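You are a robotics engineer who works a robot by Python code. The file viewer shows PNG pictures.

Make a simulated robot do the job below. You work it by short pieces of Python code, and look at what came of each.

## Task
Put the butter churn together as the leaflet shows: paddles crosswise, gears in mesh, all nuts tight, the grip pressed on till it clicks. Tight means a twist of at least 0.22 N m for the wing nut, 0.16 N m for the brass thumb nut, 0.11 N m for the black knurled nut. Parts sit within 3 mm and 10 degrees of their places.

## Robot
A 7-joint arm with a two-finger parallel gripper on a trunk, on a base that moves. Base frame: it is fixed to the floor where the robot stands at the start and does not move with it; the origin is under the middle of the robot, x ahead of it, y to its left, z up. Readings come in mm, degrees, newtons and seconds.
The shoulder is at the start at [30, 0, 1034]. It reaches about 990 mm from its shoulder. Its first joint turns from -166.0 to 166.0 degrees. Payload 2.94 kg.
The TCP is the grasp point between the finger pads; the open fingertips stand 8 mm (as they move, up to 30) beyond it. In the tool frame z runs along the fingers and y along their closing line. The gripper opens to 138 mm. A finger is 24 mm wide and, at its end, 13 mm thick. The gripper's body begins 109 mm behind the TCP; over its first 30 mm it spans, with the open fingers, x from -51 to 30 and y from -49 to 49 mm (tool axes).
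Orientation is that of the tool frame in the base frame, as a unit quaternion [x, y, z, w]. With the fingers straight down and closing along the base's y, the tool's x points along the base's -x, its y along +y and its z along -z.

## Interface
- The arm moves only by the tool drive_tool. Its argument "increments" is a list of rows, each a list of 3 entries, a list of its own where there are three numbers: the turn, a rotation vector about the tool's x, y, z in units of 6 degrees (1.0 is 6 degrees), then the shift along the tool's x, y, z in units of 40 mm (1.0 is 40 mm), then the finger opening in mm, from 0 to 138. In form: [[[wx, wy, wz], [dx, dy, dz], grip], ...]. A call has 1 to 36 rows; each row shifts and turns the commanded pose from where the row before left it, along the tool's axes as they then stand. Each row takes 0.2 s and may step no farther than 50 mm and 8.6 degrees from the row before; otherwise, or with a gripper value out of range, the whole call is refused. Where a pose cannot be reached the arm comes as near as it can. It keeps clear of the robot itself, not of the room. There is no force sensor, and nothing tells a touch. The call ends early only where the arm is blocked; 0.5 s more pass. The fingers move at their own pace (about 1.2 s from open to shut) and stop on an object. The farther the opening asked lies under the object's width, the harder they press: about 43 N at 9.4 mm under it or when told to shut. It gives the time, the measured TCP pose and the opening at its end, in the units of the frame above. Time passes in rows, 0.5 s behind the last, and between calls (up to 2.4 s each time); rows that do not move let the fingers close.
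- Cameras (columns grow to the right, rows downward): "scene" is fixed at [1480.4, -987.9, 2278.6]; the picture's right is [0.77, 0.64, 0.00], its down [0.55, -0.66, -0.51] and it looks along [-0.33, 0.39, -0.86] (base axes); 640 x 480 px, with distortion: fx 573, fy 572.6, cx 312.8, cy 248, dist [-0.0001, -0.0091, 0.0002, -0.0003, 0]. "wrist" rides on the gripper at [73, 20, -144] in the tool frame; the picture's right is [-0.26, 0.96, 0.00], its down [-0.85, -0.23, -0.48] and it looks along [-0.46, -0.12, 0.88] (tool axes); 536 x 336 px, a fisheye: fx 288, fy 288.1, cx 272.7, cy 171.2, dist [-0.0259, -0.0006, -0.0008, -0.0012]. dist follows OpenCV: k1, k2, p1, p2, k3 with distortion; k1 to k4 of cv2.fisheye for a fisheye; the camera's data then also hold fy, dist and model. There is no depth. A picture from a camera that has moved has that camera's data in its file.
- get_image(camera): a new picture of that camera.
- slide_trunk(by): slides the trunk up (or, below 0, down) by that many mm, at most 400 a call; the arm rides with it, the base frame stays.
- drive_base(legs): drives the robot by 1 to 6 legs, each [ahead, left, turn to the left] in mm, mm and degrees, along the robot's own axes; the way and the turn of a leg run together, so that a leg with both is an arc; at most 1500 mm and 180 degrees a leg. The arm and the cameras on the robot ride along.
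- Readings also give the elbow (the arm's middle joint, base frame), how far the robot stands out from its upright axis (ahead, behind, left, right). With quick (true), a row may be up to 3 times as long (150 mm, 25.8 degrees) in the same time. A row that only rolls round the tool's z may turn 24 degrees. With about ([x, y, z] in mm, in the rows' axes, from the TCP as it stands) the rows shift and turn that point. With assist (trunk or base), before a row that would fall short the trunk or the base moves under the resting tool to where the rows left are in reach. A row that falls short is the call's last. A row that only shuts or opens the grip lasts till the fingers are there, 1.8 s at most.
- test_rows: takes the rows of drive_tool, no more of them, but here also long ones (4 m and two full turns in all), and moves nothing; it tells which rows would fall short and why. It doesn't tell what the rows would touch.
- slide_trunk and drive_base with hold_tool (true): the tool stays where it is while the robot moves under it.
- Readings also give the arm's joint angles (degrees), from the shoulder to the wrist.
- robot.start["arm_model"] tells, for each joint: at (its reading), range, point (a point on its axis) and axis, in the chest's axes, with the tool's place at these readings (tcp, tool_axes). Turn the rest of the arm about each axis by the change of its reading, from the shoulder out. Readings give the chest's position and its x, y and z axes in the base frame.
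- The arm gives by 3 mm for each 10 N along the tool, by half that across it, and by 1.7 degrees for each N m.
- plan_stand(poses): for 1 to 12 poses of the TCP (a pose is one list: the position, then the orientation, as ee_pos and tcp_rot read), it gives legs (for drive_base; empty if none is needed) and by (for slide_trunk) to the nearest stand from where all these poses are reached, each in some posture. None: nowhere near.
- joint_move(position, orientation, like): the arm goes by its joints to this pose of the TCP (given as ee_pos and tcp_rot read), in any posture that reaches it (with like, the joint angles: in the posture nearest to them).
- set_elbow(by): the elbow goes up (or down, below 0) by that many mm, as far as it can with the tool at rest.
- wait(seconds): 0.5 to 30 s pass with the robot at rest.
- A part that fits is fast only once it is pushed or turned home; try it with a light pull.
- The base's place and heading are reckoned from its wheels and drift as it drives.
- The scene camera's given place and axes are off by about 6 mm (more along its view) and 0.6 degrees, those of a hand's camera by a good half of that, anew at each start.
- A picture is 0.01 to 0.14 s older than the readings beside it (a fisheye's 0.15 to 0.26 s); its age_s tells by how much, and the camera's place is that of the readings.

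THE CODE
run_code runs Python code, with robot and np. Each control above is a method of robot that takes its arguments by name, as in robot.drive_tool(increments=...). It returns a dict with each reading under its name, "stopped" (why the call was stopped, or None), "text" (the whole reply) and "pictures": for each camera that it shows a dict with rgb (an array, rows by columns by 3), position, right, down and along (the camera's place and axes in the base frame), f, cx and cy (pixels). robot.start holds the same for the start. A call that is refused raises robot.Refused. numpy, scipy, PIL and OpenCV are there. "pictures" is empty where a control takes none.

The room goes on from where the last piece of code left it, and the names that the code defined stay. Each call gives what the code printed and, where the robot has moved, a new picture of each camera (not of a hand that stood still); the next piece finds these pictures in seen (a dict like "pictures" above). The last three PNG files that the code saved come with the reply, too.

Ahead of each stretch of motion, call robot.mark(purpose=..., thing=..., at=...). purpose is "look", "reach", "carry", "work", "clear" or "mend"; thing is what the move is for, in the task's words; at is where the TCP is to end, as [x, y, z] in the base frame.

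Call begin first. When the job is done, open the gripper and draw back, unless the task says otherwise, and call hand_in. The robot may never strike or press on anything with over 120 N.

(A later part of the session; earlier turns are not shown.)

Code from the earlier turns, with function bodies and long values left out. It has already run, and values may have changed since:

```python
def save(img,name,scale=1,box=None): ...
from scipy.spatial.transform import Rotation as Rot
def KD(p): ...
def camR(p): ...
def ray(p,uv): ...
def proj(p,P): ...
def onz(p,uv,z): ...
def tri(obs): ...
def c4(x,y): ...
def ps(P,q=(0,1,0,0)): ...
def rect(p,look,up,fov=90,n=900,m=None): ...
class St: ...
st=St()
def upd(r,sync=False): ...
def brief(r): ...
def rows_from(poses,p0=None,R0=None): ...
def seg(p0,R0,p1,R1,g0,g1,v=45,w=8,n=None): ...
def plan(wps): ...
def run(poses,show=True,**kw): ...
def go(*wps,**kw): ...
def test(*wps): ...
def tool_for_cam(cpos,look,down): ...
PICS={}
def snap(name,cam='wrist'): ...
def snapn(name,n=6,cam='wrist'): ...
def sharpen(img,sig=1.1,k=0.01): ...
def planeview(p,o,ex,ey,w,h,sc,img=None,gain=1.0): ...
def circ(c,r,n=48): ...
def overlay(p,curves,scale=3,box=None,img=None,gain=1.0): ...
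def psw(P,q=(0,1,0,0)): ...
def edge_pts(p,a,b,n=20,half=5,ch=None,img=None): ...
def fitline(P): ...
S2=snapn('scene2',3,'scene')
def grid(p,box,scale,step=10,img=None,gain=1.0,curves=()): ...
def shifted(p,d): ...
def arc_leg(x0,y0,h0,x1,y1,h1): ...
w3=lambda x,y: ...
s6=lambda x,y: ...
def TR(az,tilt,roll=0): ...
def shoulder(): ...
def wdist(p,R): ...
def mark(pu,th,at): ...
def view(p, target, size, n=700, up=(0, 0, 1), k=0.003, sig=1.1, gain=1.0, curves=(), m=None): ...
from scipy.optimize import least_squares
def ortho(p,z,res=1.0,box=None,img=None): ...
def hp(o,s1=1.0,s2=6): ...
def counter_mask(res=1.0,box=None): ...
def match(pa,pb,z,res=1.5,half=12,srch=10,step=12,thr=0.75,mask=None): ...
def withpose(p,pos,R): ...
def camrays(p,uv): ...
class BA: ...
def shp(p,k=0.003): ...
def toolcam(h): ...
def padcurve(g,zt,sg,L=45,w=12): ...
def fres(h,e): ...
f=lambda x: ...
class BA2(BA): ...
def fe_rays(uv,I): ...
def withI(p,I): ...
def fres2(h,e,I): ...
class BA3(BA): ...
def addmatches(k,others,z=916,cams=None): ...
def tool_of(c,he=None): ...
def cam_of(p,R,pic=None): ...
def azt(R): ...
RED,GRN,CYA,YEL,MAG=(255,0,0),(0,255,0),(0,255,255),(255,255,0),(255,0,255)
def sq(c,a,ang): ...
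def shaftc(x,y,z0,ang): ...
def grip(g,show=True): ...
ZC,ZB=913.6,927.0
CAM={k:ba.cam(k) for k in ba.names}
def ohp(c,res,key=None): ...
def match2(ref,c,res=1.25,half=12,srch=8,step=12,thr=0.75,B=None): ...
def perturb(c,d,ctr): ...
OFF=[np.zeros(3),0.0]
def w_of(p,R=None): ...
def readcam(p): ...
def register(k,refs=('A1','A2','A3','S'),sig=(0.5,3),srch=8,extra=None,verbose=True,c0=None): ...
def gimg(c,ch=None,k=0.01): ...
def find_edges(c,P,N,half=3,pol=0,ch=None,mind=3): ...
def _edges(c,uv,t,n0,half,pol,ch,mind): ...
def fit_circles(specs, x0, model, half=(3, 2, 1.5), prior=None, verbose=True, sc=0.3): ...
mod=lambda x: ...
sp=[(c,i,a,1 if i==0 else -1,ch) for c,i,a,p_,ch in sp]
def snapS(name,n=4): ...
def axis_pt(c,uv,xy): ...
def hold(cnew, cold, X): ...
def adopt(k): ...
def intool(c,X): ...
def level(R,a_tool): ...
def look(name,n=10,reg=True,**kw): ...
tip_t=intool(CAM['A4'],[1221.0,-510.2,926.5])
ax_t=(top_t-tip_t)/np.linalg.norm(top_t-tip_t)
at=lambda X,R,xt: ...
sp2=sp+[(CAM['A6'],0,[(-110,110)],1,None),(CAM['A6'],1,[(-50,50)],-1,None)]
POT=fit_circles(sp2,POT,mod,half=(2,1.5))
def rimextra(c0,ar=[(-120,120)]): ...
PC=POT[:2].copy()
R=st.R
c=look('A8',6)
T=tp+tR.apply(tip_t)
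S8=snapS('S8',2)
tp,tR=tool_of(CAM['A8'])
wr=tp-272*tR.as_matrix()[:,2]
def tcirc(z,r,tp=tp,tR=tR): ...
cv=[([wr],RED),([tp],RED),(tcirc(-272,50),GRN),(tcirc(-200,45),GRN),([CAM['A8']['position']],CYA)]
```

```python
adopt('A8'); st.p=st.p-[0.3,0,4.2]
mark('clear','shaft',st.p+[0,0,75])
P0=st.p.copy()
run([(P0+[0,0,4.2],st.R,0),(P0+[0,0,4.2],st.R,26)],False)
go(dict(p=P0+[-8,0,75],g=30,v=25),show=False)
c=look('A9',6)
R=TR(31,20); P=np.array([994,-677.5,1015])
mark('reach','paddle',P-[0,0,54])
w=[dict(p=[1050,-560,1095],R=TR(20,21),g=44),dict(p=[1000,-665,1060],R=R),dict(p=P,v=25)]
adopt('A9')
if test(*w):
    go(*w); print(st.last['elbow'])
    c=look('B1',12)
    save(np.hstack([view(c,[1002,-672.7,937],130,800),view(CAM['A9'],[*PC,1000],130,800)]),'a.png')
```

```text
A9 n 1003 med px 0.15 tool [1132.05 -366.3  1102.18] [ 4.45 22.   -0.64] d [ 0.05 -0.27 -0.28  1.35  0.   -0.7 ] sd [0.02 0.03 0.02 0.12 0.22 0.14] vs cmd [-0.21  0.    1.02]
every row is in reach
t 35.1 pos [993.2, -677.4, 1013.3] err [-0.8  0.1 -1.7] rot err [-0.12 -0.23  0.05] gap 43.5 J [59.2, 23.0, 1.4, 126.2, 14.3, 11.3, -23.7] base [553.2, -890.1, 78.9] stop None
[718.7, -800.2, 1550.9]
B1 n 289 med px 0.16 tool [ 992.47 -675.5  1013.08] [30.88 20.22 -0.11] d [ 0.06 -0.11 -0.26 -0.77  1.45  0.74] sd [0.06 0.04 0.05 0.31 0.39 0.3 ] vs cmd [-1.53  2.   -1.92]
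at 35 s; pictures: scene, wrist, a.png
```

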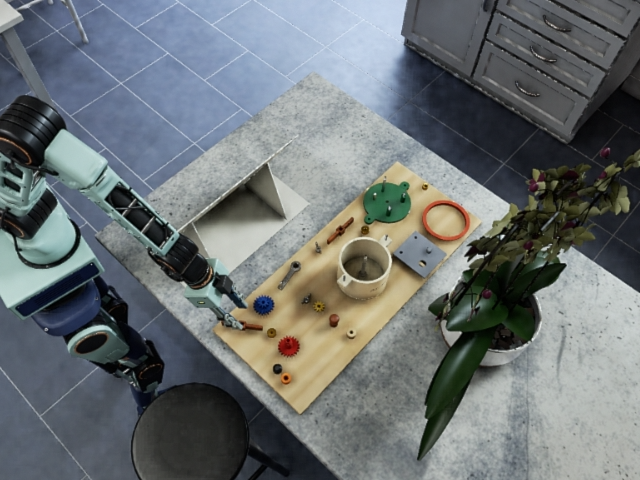

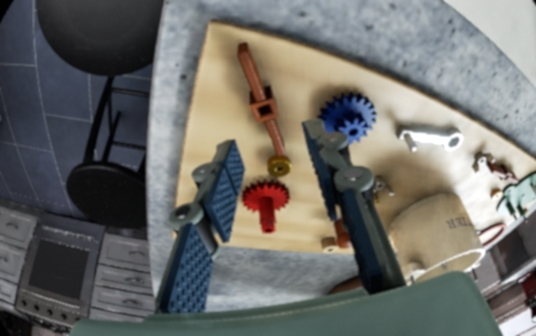

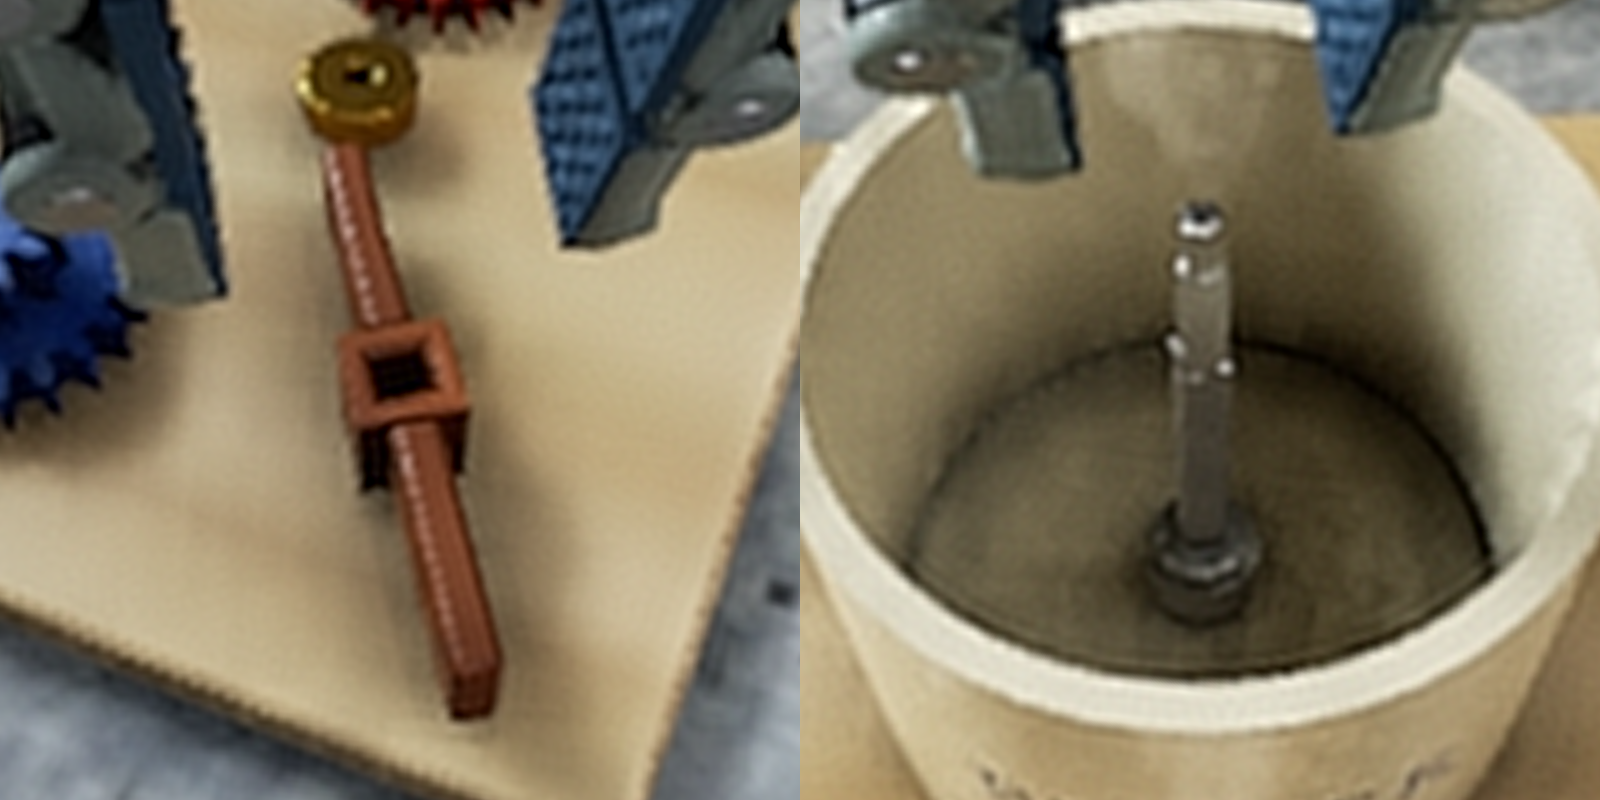

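```python
def vray(c,target,size,n,xy,up=(0,0,1),m=None):
    # source pixel of a point (x,y) picked in view()
    m=m or n; t=np.array(target,float); z=t-c['position']; z/=np.linalg.norm(z); x=np.cross(z,up); x/=np.linalg.norm(x); y=np.cross(z,x); sc=n/size
    return proj(c,t+(xy[0]+.5-n/2)/sc*x+(xy[1]+.5-m/2)/sc*y)[0]
def box(c,a,b,ang):
    Z=Rot.from_euler('z',ang,degrees=True); return np.array(c,float)+Z.apply(np.array([[a,b,0],[-a,b,0],[-a,-b,0],[a,-b,0],[a,b,0]])/2)
def fit_polys(specs,x0,model,half=(3,2,1.5),verbose=True,sc=0.3,prior=None):
    # specs: (cam, segment index, polarity along N, channel); model(x)-> list of (A,B,N)
    x=np.array(x0,float); ks=np.linspace(0.15,0.85,8)[:,None]
    for hf in half:
        sg=model(x); obs=[]
        for c,i,pol,ch in specs:
            A,B,N=[np.array(v,float) for v in sg[i]]; P=A+(B-A)*ks; uv=proj(c,P)
            e,n,ok=_edges(c,uv,proj(c,P+(B-A)*0.01)-uv,proj(c,P+N*0.1)-uv,hf,pol,ch,3); obs.append((c,i,ks[ok],e[ok],n[ok]))
        def f(x):
            sg=model(x); o=[((proj(c,np.array(sg[i][0])+(np.array(sg[i][1])-sg[i][0])*k)-e)*n).sum(1) for c,i,k,e,n in obs]
            return np.concatenate(o+([prior(x)] if prior else []))
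        r=least_squares(f,x,loss='cauchy',f_scale=sc); x=r.x
    if verbose: print('fit',x,'n',len(r.fun),'med res %.2f'%np.median(np.abs(r.fun)))
    return x
def boxsegs(c,a,b,ang):
    P=box(c,a,b,ang); return [(P[i],P[i+1],((P[i]+P[i+1])/2-c)/np.linalg.norm((P[i]+P[i+1])/2-c)) for i in range(4)]
B1=CAM['B1']; T0=[1002,-672.7,937]
X,e=tri([(B1,vray(B1,T0,130,800,(401,371))),(CAM['S'],s6(192,985))]); print(X,e)
print(onz(B1,[vray(B1,T0,130,800,q) for q in ((336,335),(444,319),(471,411),(357,424))],X[2]))
print('bottom',onz(B1,[vray(B1,T0,130,800,q) for q in ((361,491),(464,478))],ZB))
cv=[(box(X,18,18,31),GRN),(box([X[0],X[1],ZB],18,18,31),CYA),(box(X,9,9,31),GRN),(box(X-[0,0,2],104,6,31),YEL)]
A9=CAM['A9']; cv3=[(sq([*PC,1045.6],5,4),RED),(circ([*PC,1034.5],4),RED),(sq([*PC,1012.5],8,4),RED),(circ([*PC,953],8.5),RED)]
save(np.hstack([view(B1,X,60,550,curves=cv,m=800),view(CAM['S'],X,60,550,curves=cv,m=800),view(A9,[*PC,1020],40,550,curves=cv3,m=800)]),'a.png')
```

```text
[1002.46 -672.88  944.28] [array([-0.1, -0. ]), array([ 0., -0.])]
[[1005.5  -660.43  944.28]
 [1014.74 -675.63  944.28]
 [ 999.12 -685.65  944.28]
 [ 990.61 -669.99  944.28]]
bottom [[ 989.21 -670.79  927.  ]
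 [ 997.53 -685.75  927.  ]]
Traceback (most recent call last):
  File "code44", line 30, in <module>
    save(np.hstack([view(B1,X,60,550,curves=cv,m=800),view(CAM['S'],X,60,550,curves=cv,m=800),view(A9,[*PC,1020],40,550,curves=cv3,m=800)]),'a.png')
         ~~~~~~~~~^^^^^^^^^^^^^^^^^^^^^^^^^^^^^^^^^^^^^^^^^^^^^^^^^^^^^^^^^^^^^^^^^^^^^^^^^^^^^^^^^^^^^^^^^^^^^^^^^^^^^^^^^^^^^^^^^^^^^^^^^
ValueError: all the input array dimensions except for the concatenation axis must match exactly, but along dimension 0, the array at index 0 has size 799 and the array at index 2 has size 800
at 35 s; pictures: none, as the robot has not moved
```

```python
def hs(*ims):
    h=min(i.shape[0] for i in ims); return np.hstack([i[:h] for i in ims])
def vs(*ims):
    w=min(i.shape[1] for i in ims); return np.vstack([i[:,:w] for i in ims])
X=np.array([1002.5,-672.9,945])
cv=[(box(X,18,18,30),GRN),(box([X[0],X[1],ZB],18,18,30),CYA),(box(X,9,9,30),GRN),(box(X-[0,0,2],104,6,30),YEL)]
save(hs(view(B1,X-[0,0,8],60,550,curves=cv,m=800),view(CAM['S'],X,60,550,curves=cv,m=800),view(A9,[*PC,1020],40,550,curves=cv3,m=800)),'a.png')
```

```text
at 35 s; pictures: a.png
```

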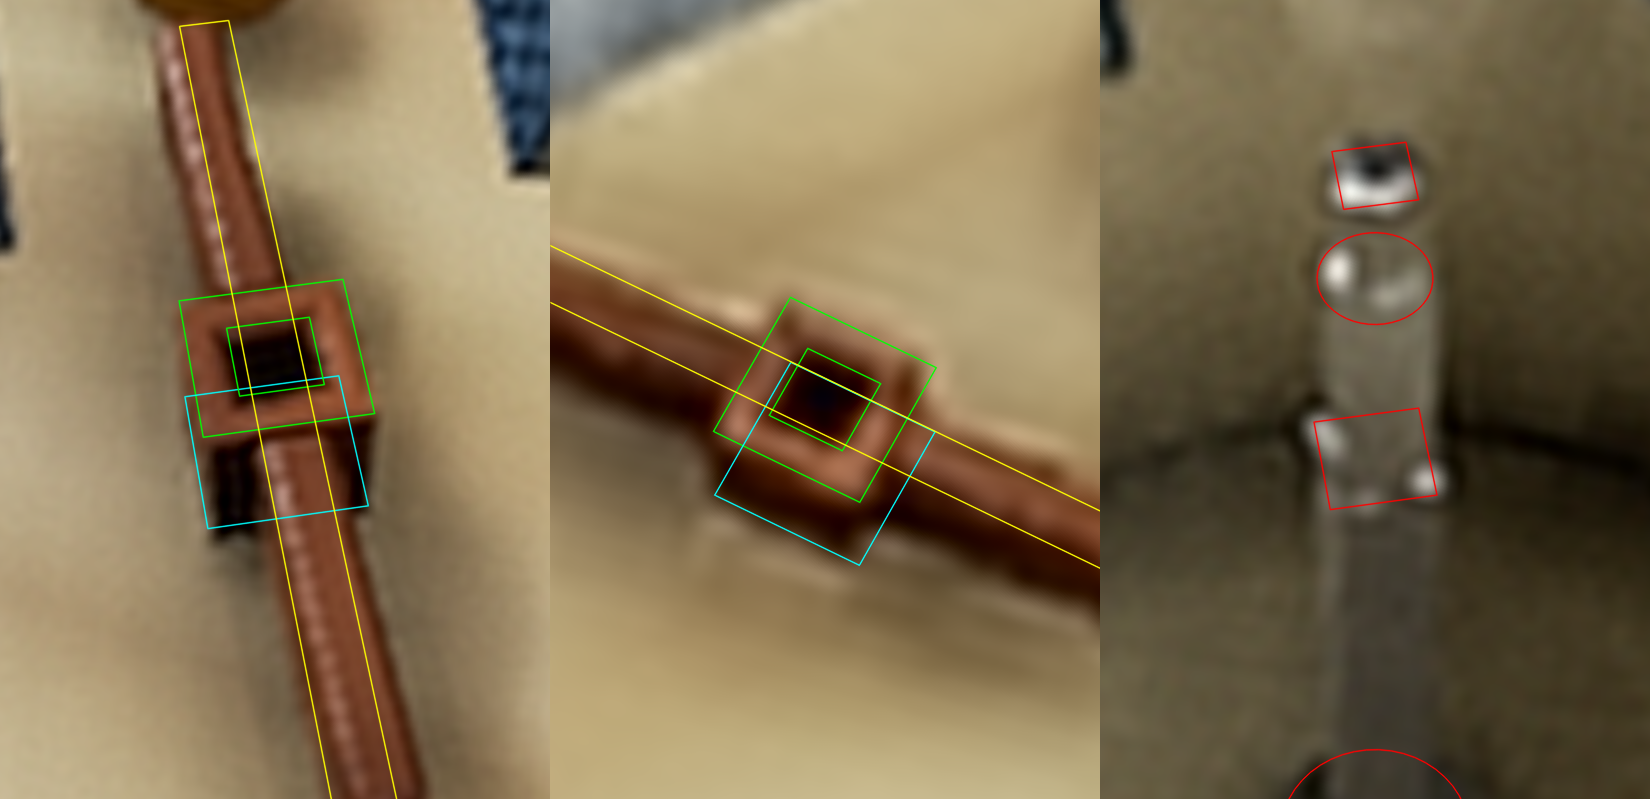

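```python
adopt('B1')
R=TR(31,20); G=np.array([1002.4,-672.8,939.0]); P=G-23.2*R.as_matrix()[:,2]; print(P)
run(plan([dict(p=P+[0,0,14],R=R,g=32,v=25),dict(p=P,v=14)]),False)
grip(0)
c=look('B2',10)
tp,tR=tool_of(c); print('hub in tool',intool(c,[1002.4,-672.8,944.5]))
X=np.array([1002.4,-672.8,944.5])
cv=[(box(X,18,18,31),GRN),(box([X[0],X[1],926.5],18,18,31),CYA),(box(X,9,9,31),GRN)]
save(hs(view(c,X,60,800,curves=cv,gain=1.5),view(c,X,160,800)),'a.png')
```

```text
[ 995.6  -676.89  960.8 ]
t 36.8 pos [995.5, -679.0, 961.9] err [-0.1 -2.1  1.1] rot err [-0.32  0.07  0.05] gap 18.2 J [62.8, 30.9, 5.0, 125.9, 14.8, 4.1, -25.9] base [553.2, -890.1, 78.9] stop None
B2 n 93 med px 0.16 tool [ 995.28 -679.49  961.7 ] [30.92 19.72 -0.15] d [ 0.08 -0.03 -0.24 -0.92 -0.98  0.33] sd [0.15 0.1  0.11 0.4  0.67 0.74] vs cmd [-0.32 -2.6   0.9 ]
hub in tool [-3.18  2.12 19.41]
at 37 s; pictures: scene, wrist, a.png
```

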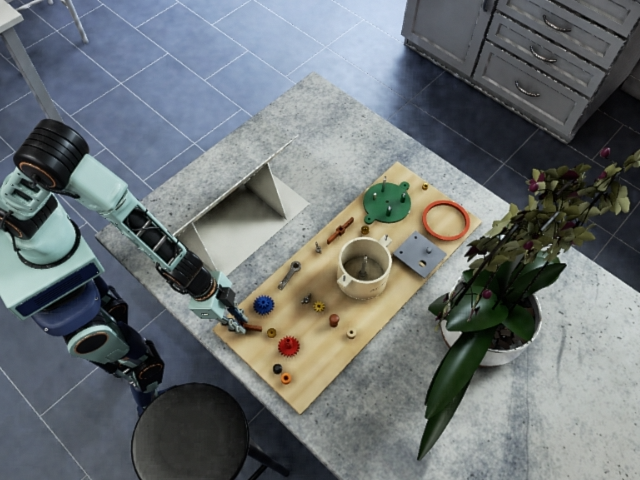

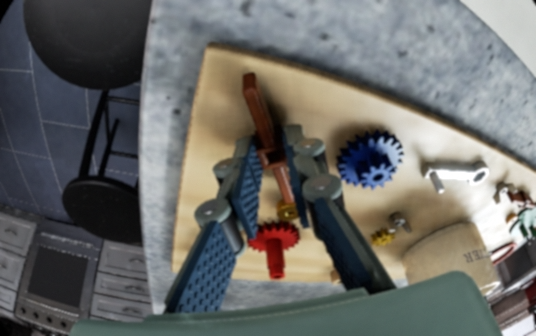

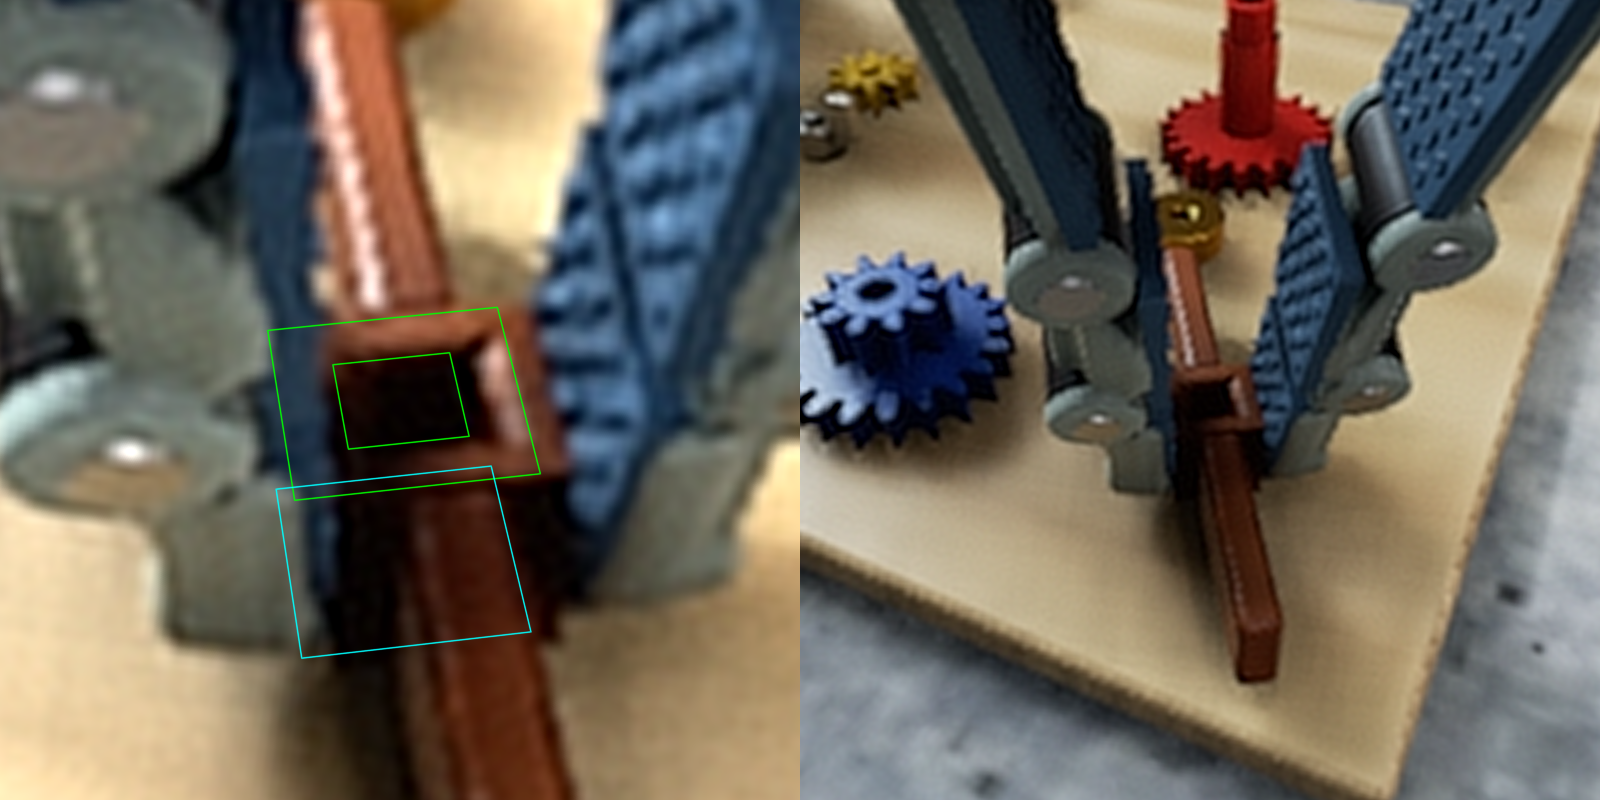

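```python
def onplane_y(c,uv,y=0.0):
    tp,tR=tool_of(c); o=tR.inv().apply(c['position']-tp); d=tR.inv().apply(ray(c,uv)[0]); return o+d*(y-o[1])/d[1]
B2=CAM['B2']; tp,tR=tool_of(B2)
Xh=onz(B2,vray(B2,X,60,800,(430,394)),944.5); hub_t=intool(B2,Xh); print(hub_t); hub_t[1]*=0.3
up_t=tR.inv().apply([0,0,1.]); up_t[1]=0; up_t/=np.linalg.norm(up_t)
bot_t=hub_t-18*up_t
adopt('B2')
R=level(TR(4.3,19.7),up_t)
mark('carry','paddle',at([*PC,1000],R,bot_t))
w=[dict(p=st.p+[2,0,30],v=20),dict(p=st.p+[25,30,100],v=40),dict(p=at([1110,-440,1070],R,bot_t),R=R),dict(p=at([*PC,1066],R,bot_t),v=35),dict(p=at([*PC,1054],R,bot_t),v=12)]
print(wdist(w[-2]['p'],R))
def hubcurves(c):
    tp,tR=tool_of(c); T=tp+tR.apply(hub_t); Bm=tp+tR.apply(bot_t); a=azt(tR)[0]
    print('hub top',T,'bottom',Bm,'az',a)
    return [(box(T,18,18,a),GRN),(box(T,9,9,a),GRN),(box(Bm,18,18,a),CYA),(box(Bm,9,9,a),CYA)]
if test(*w):
    go(*w); c=look('B3',10)
    save(hs(view(c,[*PC,1055],60,800,curves=hubcurves(c)+cv3,gain=1.4),view(c,[*PC,1040],160,800)),'a.png')
```

```text
[-3.41 -0.23 19.5 ]
696.4314464683572
every row is in reach
t 40.0 pos [1131.1, -365.9, 1091.6] err [-1.7  1.4  2.4] rot err [0.4  0.15 0.07] gap 18.2 J [27.8, 63.1, -18.9, 37.3, 5.1, 65.4, 38.6] base [553.2, -890.2, 78.9] stop None
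B3 n 995 med px 0.16 tool [1133.83 -365.73 1092.24] [ 4.15 19.61  0.16] d [-0.3  -0.04 -0.42  0.7   0.31  1.43] sd [0.02 0.03 0.02 0.11 0.23 0.14] vs cmd [1.03 1.57 3.04]
hub top [1143.57 -365.04 1075.02] bottom [1143.53 -364.99 1057.02] az 4.15
at 40 s; pictures: scene, wrist, a.png
```

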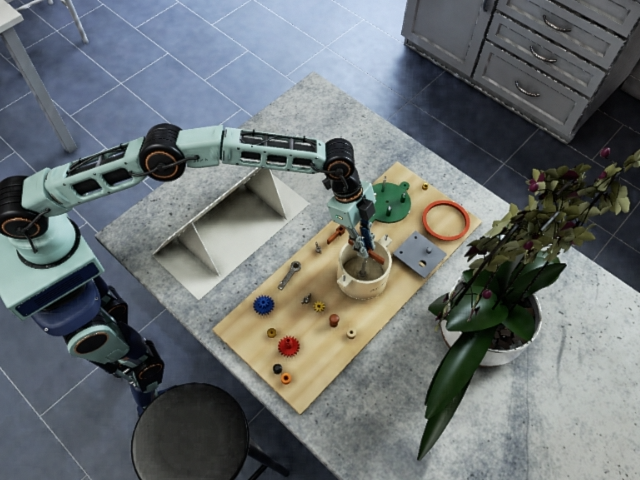

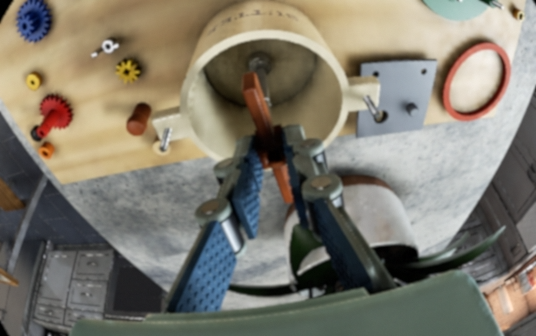

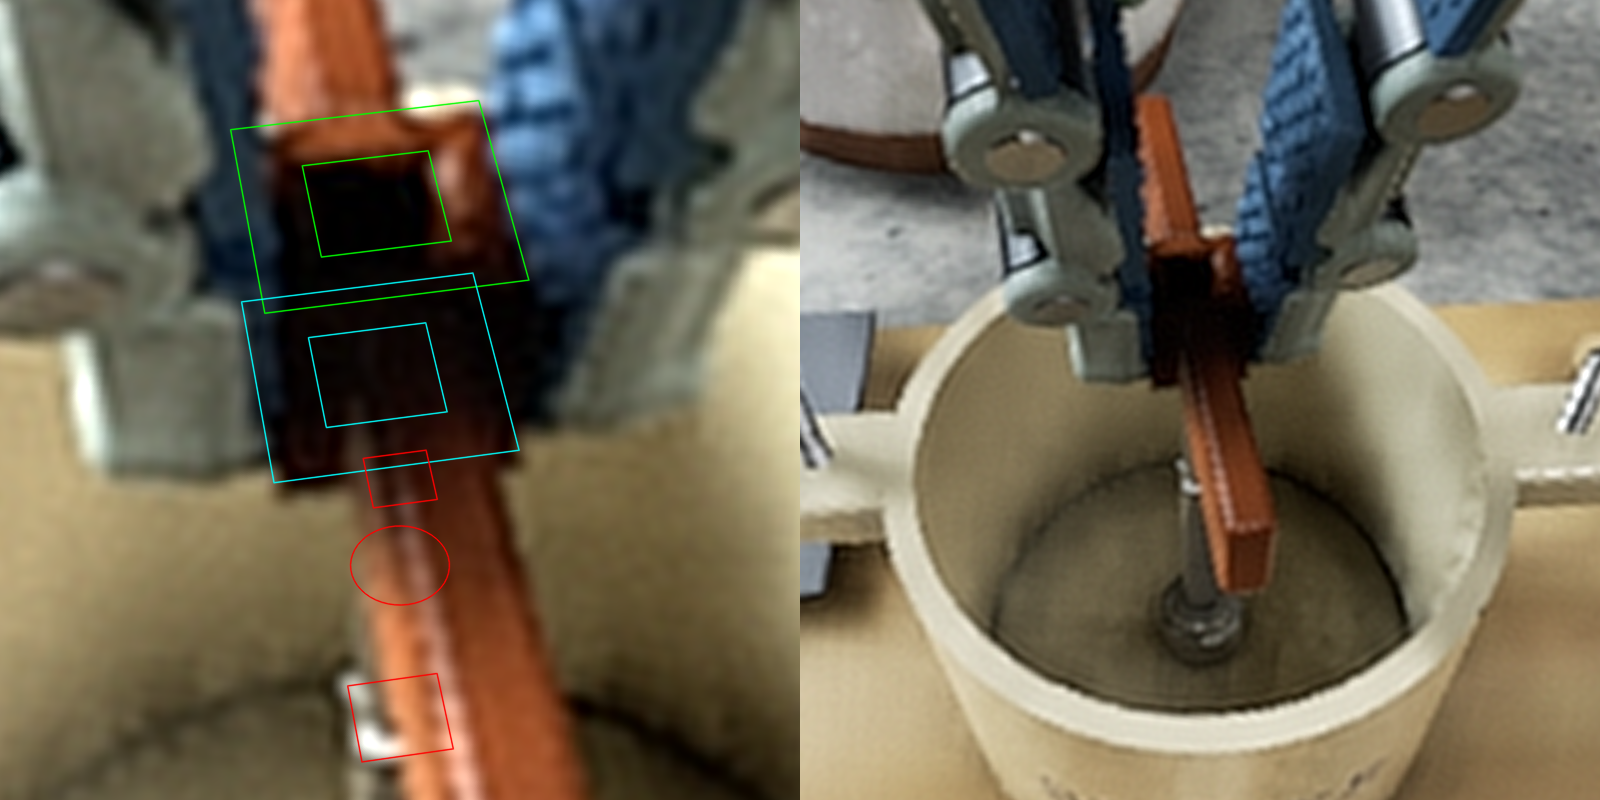

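```python
def rz(): return st.mp[2]-st.p[2]
def descend(pts,v=8,tol=3.5):
    z0=None
    for P in pts:
        go(dict(p=P,v=v),show=False); e=w_of(st.mp)-st.p; print('at',np.round(P,1),'lag',e,'gap',st.gap)
        if e[2]>tol: print('BLOCKED?'); return False
    return True
adopt('B3'); R=st.R
go(dict(p=at([*PC,1050],R,bot_t),v=8),show=False)
ok=descend([at([*PC,z],R,bot_t) for z in (1028,1003)])
c=look('B4',8)
save(hs(view(c,[*PC,1020],60,800,curves=hubcurves(c)+cv3,gain=1.4),view(c,[*PC,1020],160,800)),'a.png')
```

```text
at [1132.9 -367.4 1063.2] lag [-1.17 -1.24 -3.22] gap 18.2
at [1132.9 -367.4 1038.2] lag [-0.07 -1.74 -1.32] gap 18.2
B4 n 814 med px 0.14 tool [1134.83 -369.15 1036.22] [ 4.25 19.73  0.36] d [-0.06 -0.16 -0.27  2.63 -0.54 -0.36] sd [0.02 0.03 0.03 0.11 0.27 0.15] vs cmd [ 1.95 -1.79 -2.01]
hub top [1144.59 -368.39 1019.02] bottom [1144.59 -368.28 1001.02] az 4.25
at 43 s; pictures: scene, wrist, a.png
```

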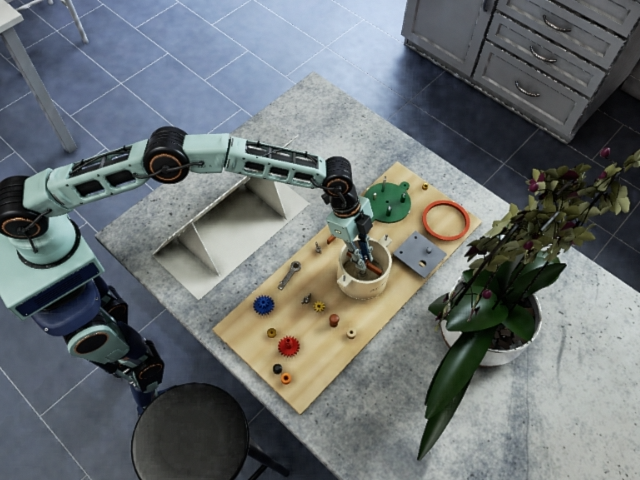

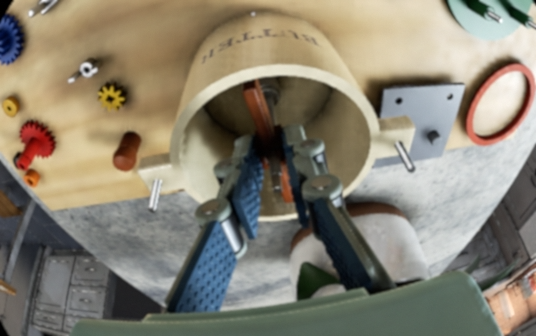

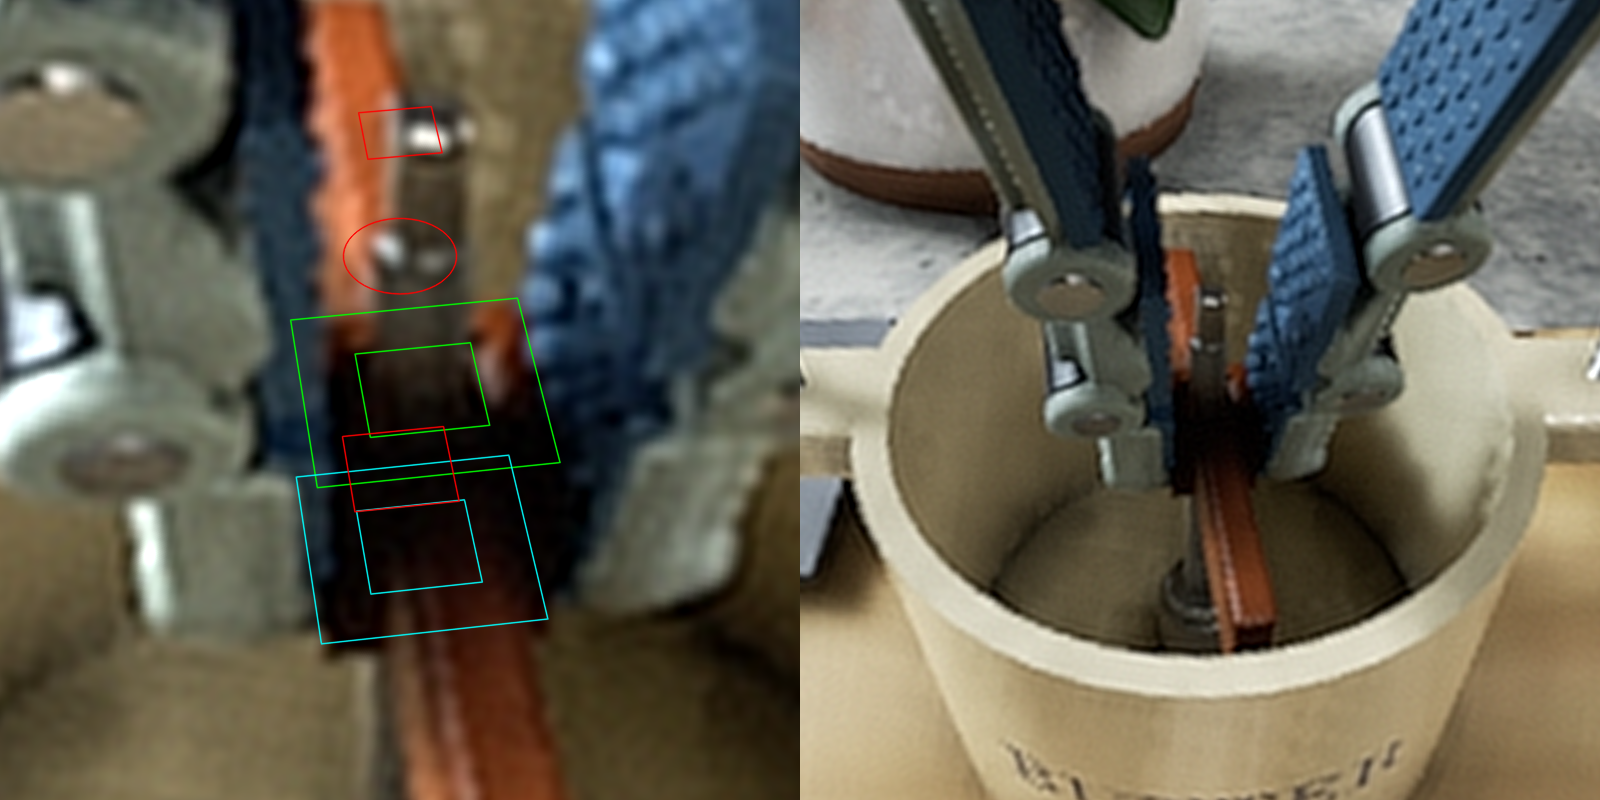

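```python
adopt('B4'); R=st.R
ok=descend([at([*PC,972],R,bot_t)],v=10)
if ok:
    mark('clear','paddle',st.p+[0,0,95])
    run([(st.p,st.R,27)],False)
    go(dict(p=st.p+[0,0,45],v=22),dict(p=st.p+[-6,0,95],v=30))
    c=look('B5',10)
    cv=[(box([*PC,971],18,18,4.3),GRN),(box([*PC,969],104,6,4.3),YEL)]
    save(hs(view(c,[*PC,990],120,800,curves=cv,gain=1.4),view(snapS('S9',2),[*PC,990],160,800,curves=cv)),'a.png')
```

```text
at [1132.8 -367.5 1007.2] lag [-1.61  3.01  0.7 ] gap 18.2
t 46.6 pos [1125.6, -368.5, 1098.6] err [-1.2 -1.  -3.6] rot err [-0.25  0.24  0.43] gap 27.0 J [27.1, 61.4, -19.0, 39.3, 4.8, 65.4, 38.7] base [553.2, -890.1, 78.9] stop None
B5 n 1014 med px 0.16 tool [1127.06 -367.29 1099.19] [ 4.33 19.88  0.38] d [ 0.15 -0.37 -0.32  0.37 -0.07 -0.39] sd [0.02 0.03 0.02 0.11 0.22 0.14] vs cmd [ 0.25  0.22 -3.01]
at 47 s; pictures: scene, wrist, a.png
```

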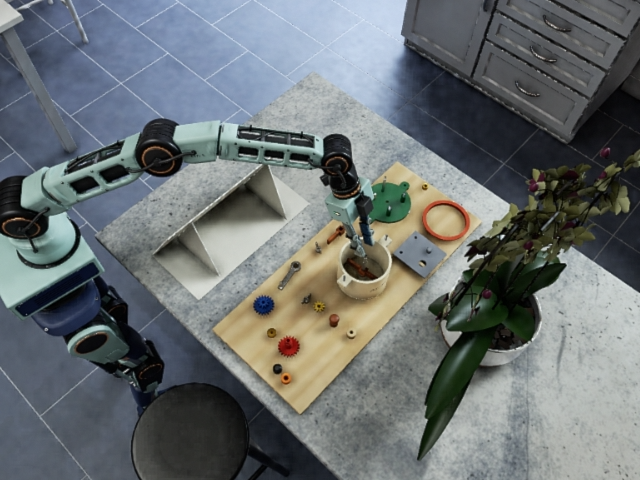

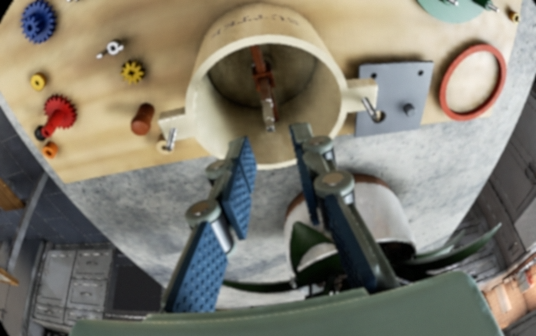

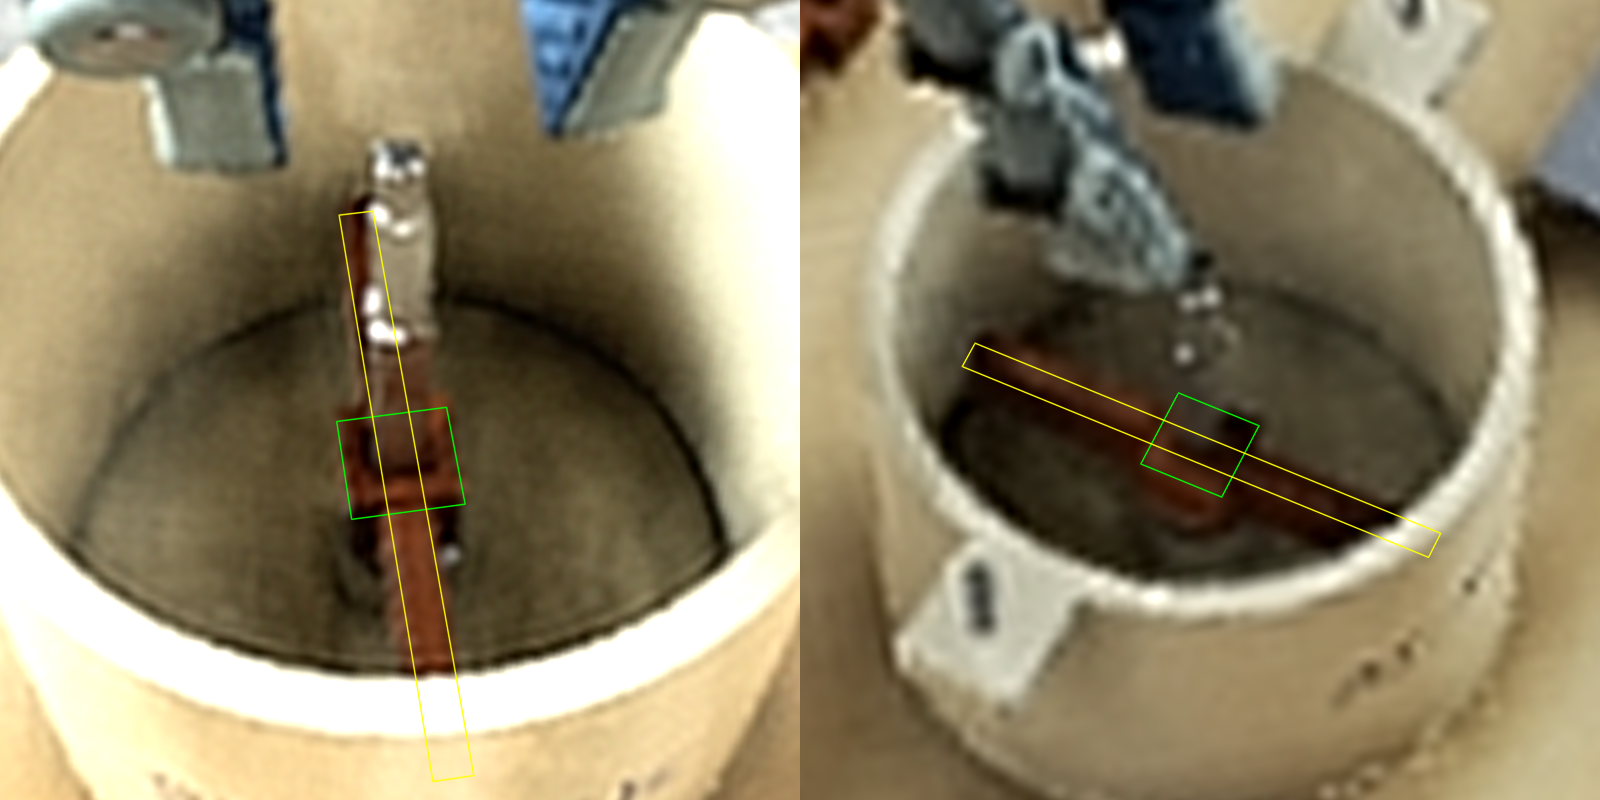

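```python
adopt('B5')
R=TR(3,16); P=np.array([1167,-701,1000.])
mark('reach','orange spacer',[1168,-701,961])
w=[dict(p=[1140,-560,1095],R=R,g=40),dict(p=[1162,-680,1045]),dict(p=P,v=28)]
if test(*w):
    go(*w); c=look('C1',10)
    X=np.array([1175.4,-700.9,940])
    cv=[(circ(X,11),GRN),(circ(X,5.5),GRN),(circ([X[0],X[1],ZB],11),CYA)]
    save(hs(view(c,X,60,550,curves=cv),view(CAM['A3'],X,60,550,curves=cv),view(CAM['A2'],X,60,550,curves=cv)),'a.png')
```

```text
every row is in reach
t 49.1 pos [1166.3, -702.3, 1004.0] err [-0.7 -1.3  4. ] rot err [-0.13  0.13  0.34] gap 40.0 J [53.1, 44.1, -14.0, 88.2, 10.5, 33.5, 5.7] base [553.2, -890.1, 78.9] stop None
C1 n 728 med px 0.14 tool [1165.84 -700.83 1005.43] [ 2.93 15.96 -0.22] d [-0.03 -0.09 -0.49 -0.18 -0.86  1.21] sd [0.02 0.02 0.03 0.14 0.16 0.16] vs cmd [-1.16  0.17  5.43]
at 49 s; pictures: scene, wrist, a.png
```

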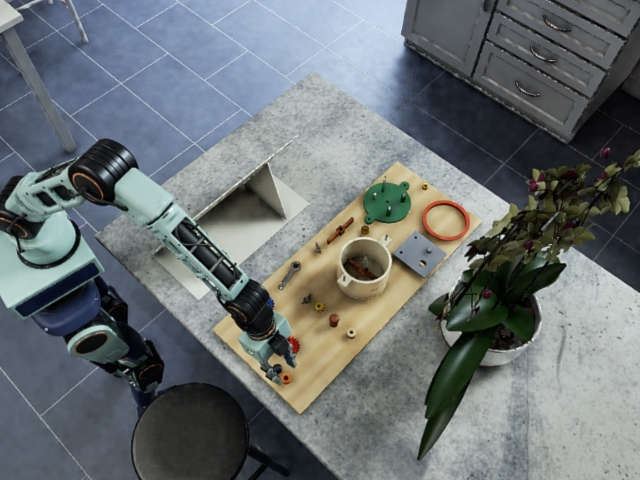

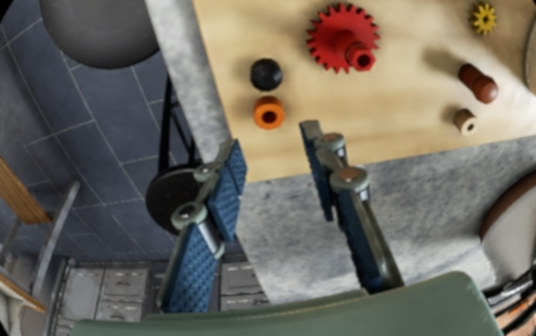

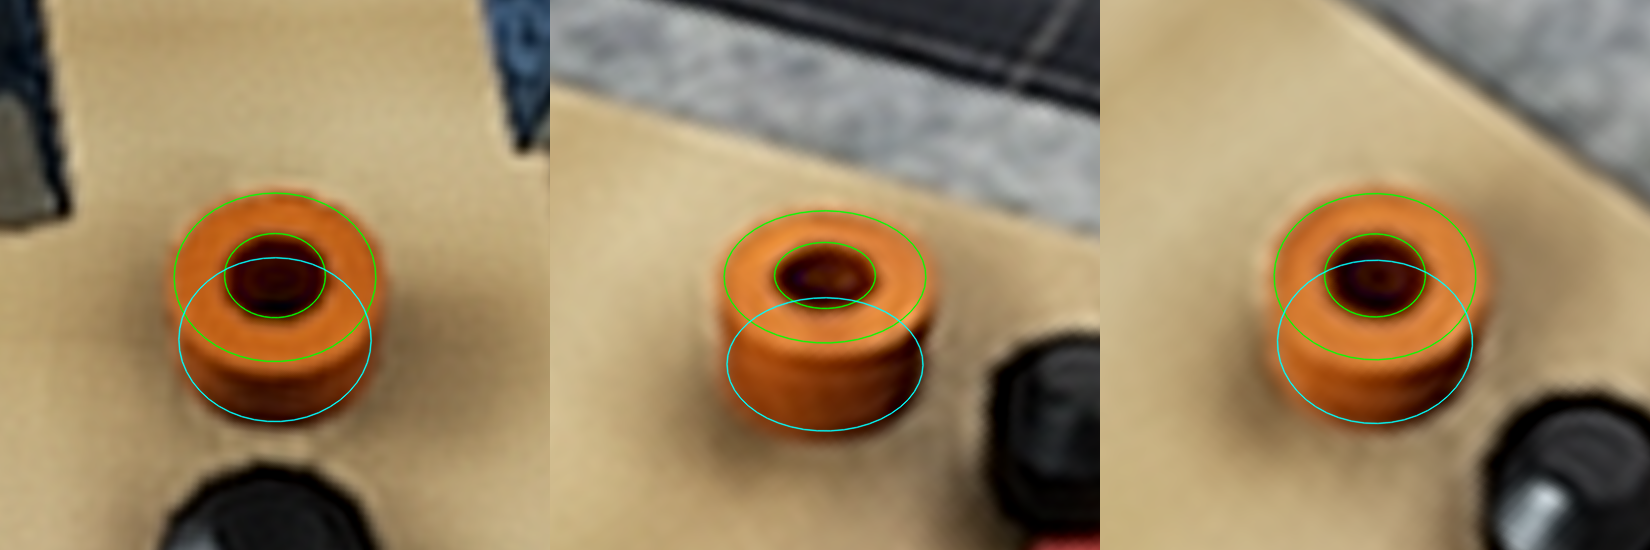

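```python
def tipz(g): return float(np.interp(g,[0,10,25,40,50,70,100,138],[30,30,29.9,29.3,28.7,26.7,21,8]))
def grasp_pose(xy,az,tilt,g,zlow,xoff=0.0):
    # TCP such that the lowest pad corner is at zlow and the part's upright axis crosses the finger tips' edge at tool x = xoff
    R=TR(az,tilt); M=R.as_matrix(); t=tipz(g)
    z=zlow-(M[:,2]*t+M[:,0]*12*np.sign(tilt if tilt else 1))[2]
    o=M[:,2]*t+M[:,0]*xoff
    return np.array([xy[0]-o[0],xy[1]-o[1],z]),R
adopt('C1')
P,R=grasp_pose([1175.3,-700.9],3,16,24,928.5,3); print(P)
run(plan([dict(p=P+[0,0,12],R=R,g=36,v=20),dict(p=P,v=12)]),False)
grip(0)
c=look('C2',10)
X=np.array([1175.3,-700.9,939.5]); print('in tool',intool(c,X))
cv=[(circ(X,12),GRN),(circ(X,6),GRN),(circ([X[0],X[1],ZB],12),CYA)]
save(hs(view(c,X,60,800,curves=cv,gain=1.3),view(c,X,160,800)),'a.png')
```

```text
[1169.95 -701.18  960.56]
t 51.0 pos [1171.1, -701.7, 959.0] err [ 1.2 -0.5 -1.6] rot err [-0.13  0.13  0.34] gap 23.4 J [54.1, 49.2, -12.8, 87.3, 11.5, 29.2, 5.0] base [553.2, -890.1, 78.9] stop None
C2 n 496 med px 0.13 tool [1170.04 -701.66  958.12] [ 2.97 16.02 -0.17] d [-0.01 -0.27 -0.41 -0.59 -0.27  0.75] sd [0.03 0.04 0.04 0.18 0.21 0.19] vs cmd [ 0.1  -0.48 -2.44]
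in tool [ 0.05  0.54 19.35]
at 51 s; pictures: scene, wrist, a.png
```

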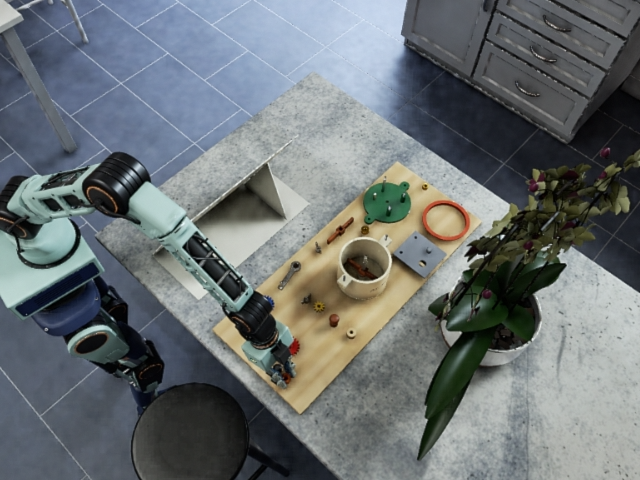

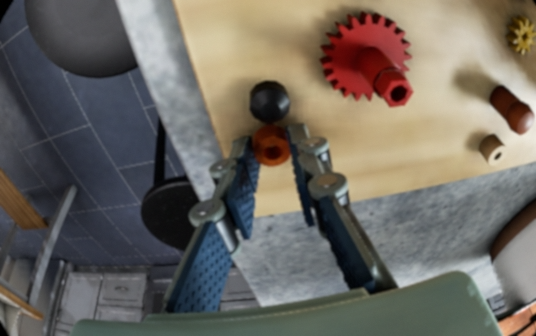

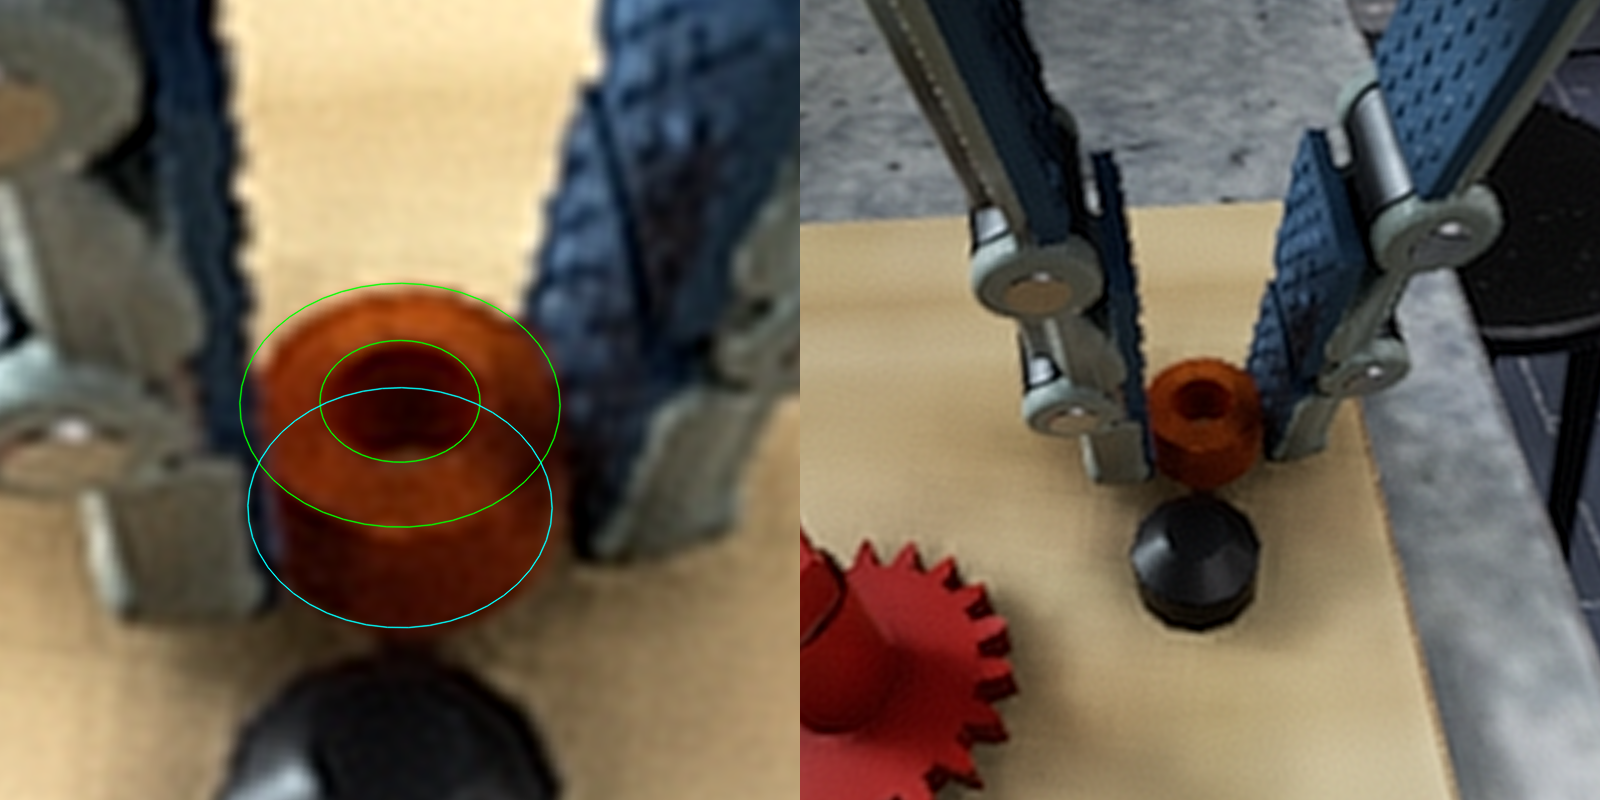

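```python
def ease(poses,k=(0.55,0.85,1.0)):
    # split the last row into shrinking steps
    if len(poses)>1: p0,R0,_=poses[-2]
    else: p0,R0=st.p,st.R
    p1,R1,g=poses[-1]; rv=(R0.inv()*R1).as_rotvec()
    return poses[:-1]+[(p0+(p1-p0)*a,R0*Rot.from_rotvec(rv*a),g) for a in k]
def goe(*w,**kw): return run(ease(plan(w)),**kw)
C2=CAM['C2']; tp,tR=tool_of(C2)
top_t=intool(C2,onz(C2,vray(C2,X,60,800,(406,404)),939.3)); print(top_t)
up_t=tR.inv().apply([0,0,1.]); up_t[1]=0; up_t/=np.linalg.norm(up_t); bot_t=top_t-12.5*up_t
adopt('C2'); R=level(TR(33,16),up_t)
mark('carry','orange spacer',at([*PC,978],R,bot_t))
w=[dict(p=st.p+[1,0,35],v=22),dict(p=st.p+[0,40,105],v=42),dict(p=at([1135,-420,1072],R,bot_t),R=R),dict(p=at([*PC,1067],R,bot_t),v=30),dict(p=at([*PC,1053],R,bot_t),v=10)]
def ringcurves(c,ro,ri):
    tp,tR=tool_of(c); T=tp+tR.apply(top_t); Bm=tp+tR.apply(bot_t); print('top',T,'bottom',Bm,'off',Bm[:2]-PC)
    return [(circ(T,ro),GRN),(circ(T,ri),GRN),(circ(Bm,ro),CYA),(circ(Bm,ri),CYA)]
if test(*w):
    goe(*w); c=look('C3',10)
    save(hs(view(c,[*PC,1045],60,800,curves=ringcurves(c,12,6)+cv3,gain=1.3),view(c,[*PC,1020],160,800)),'a.png')
```

```text
[ 0.45  0.11 19.45]
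every row is in reach
t 54.7 pos [1137.0, -368.2, 1085.2] err [-1.5  1.2  0.9] rot err [0.2  0.12 0.35] gap 23.4 J [35.4, 62.5, -7.7, 36.8, 5.4, 65.0, 6.0] base [553.2, -890.1, 78.9] stop None
C3 n 1313 med px 0.12 tool [1137.48 -368.8  1087.09] [33.03 16.16  0.23] d [ 0.18 -0.21 -0.29  0.3  -0.87  2.18] sd [0.02 0.02 0.01 0.09 0.14 0.11] vs cmd [-1.01  0.61  2.77]
top [1141.55 -365.92 1068.28] bottom [1141.55 -365.87 1055.79] off [-1.02  0.77]
at 55 s; pictures: scene, wrist, a.png
```

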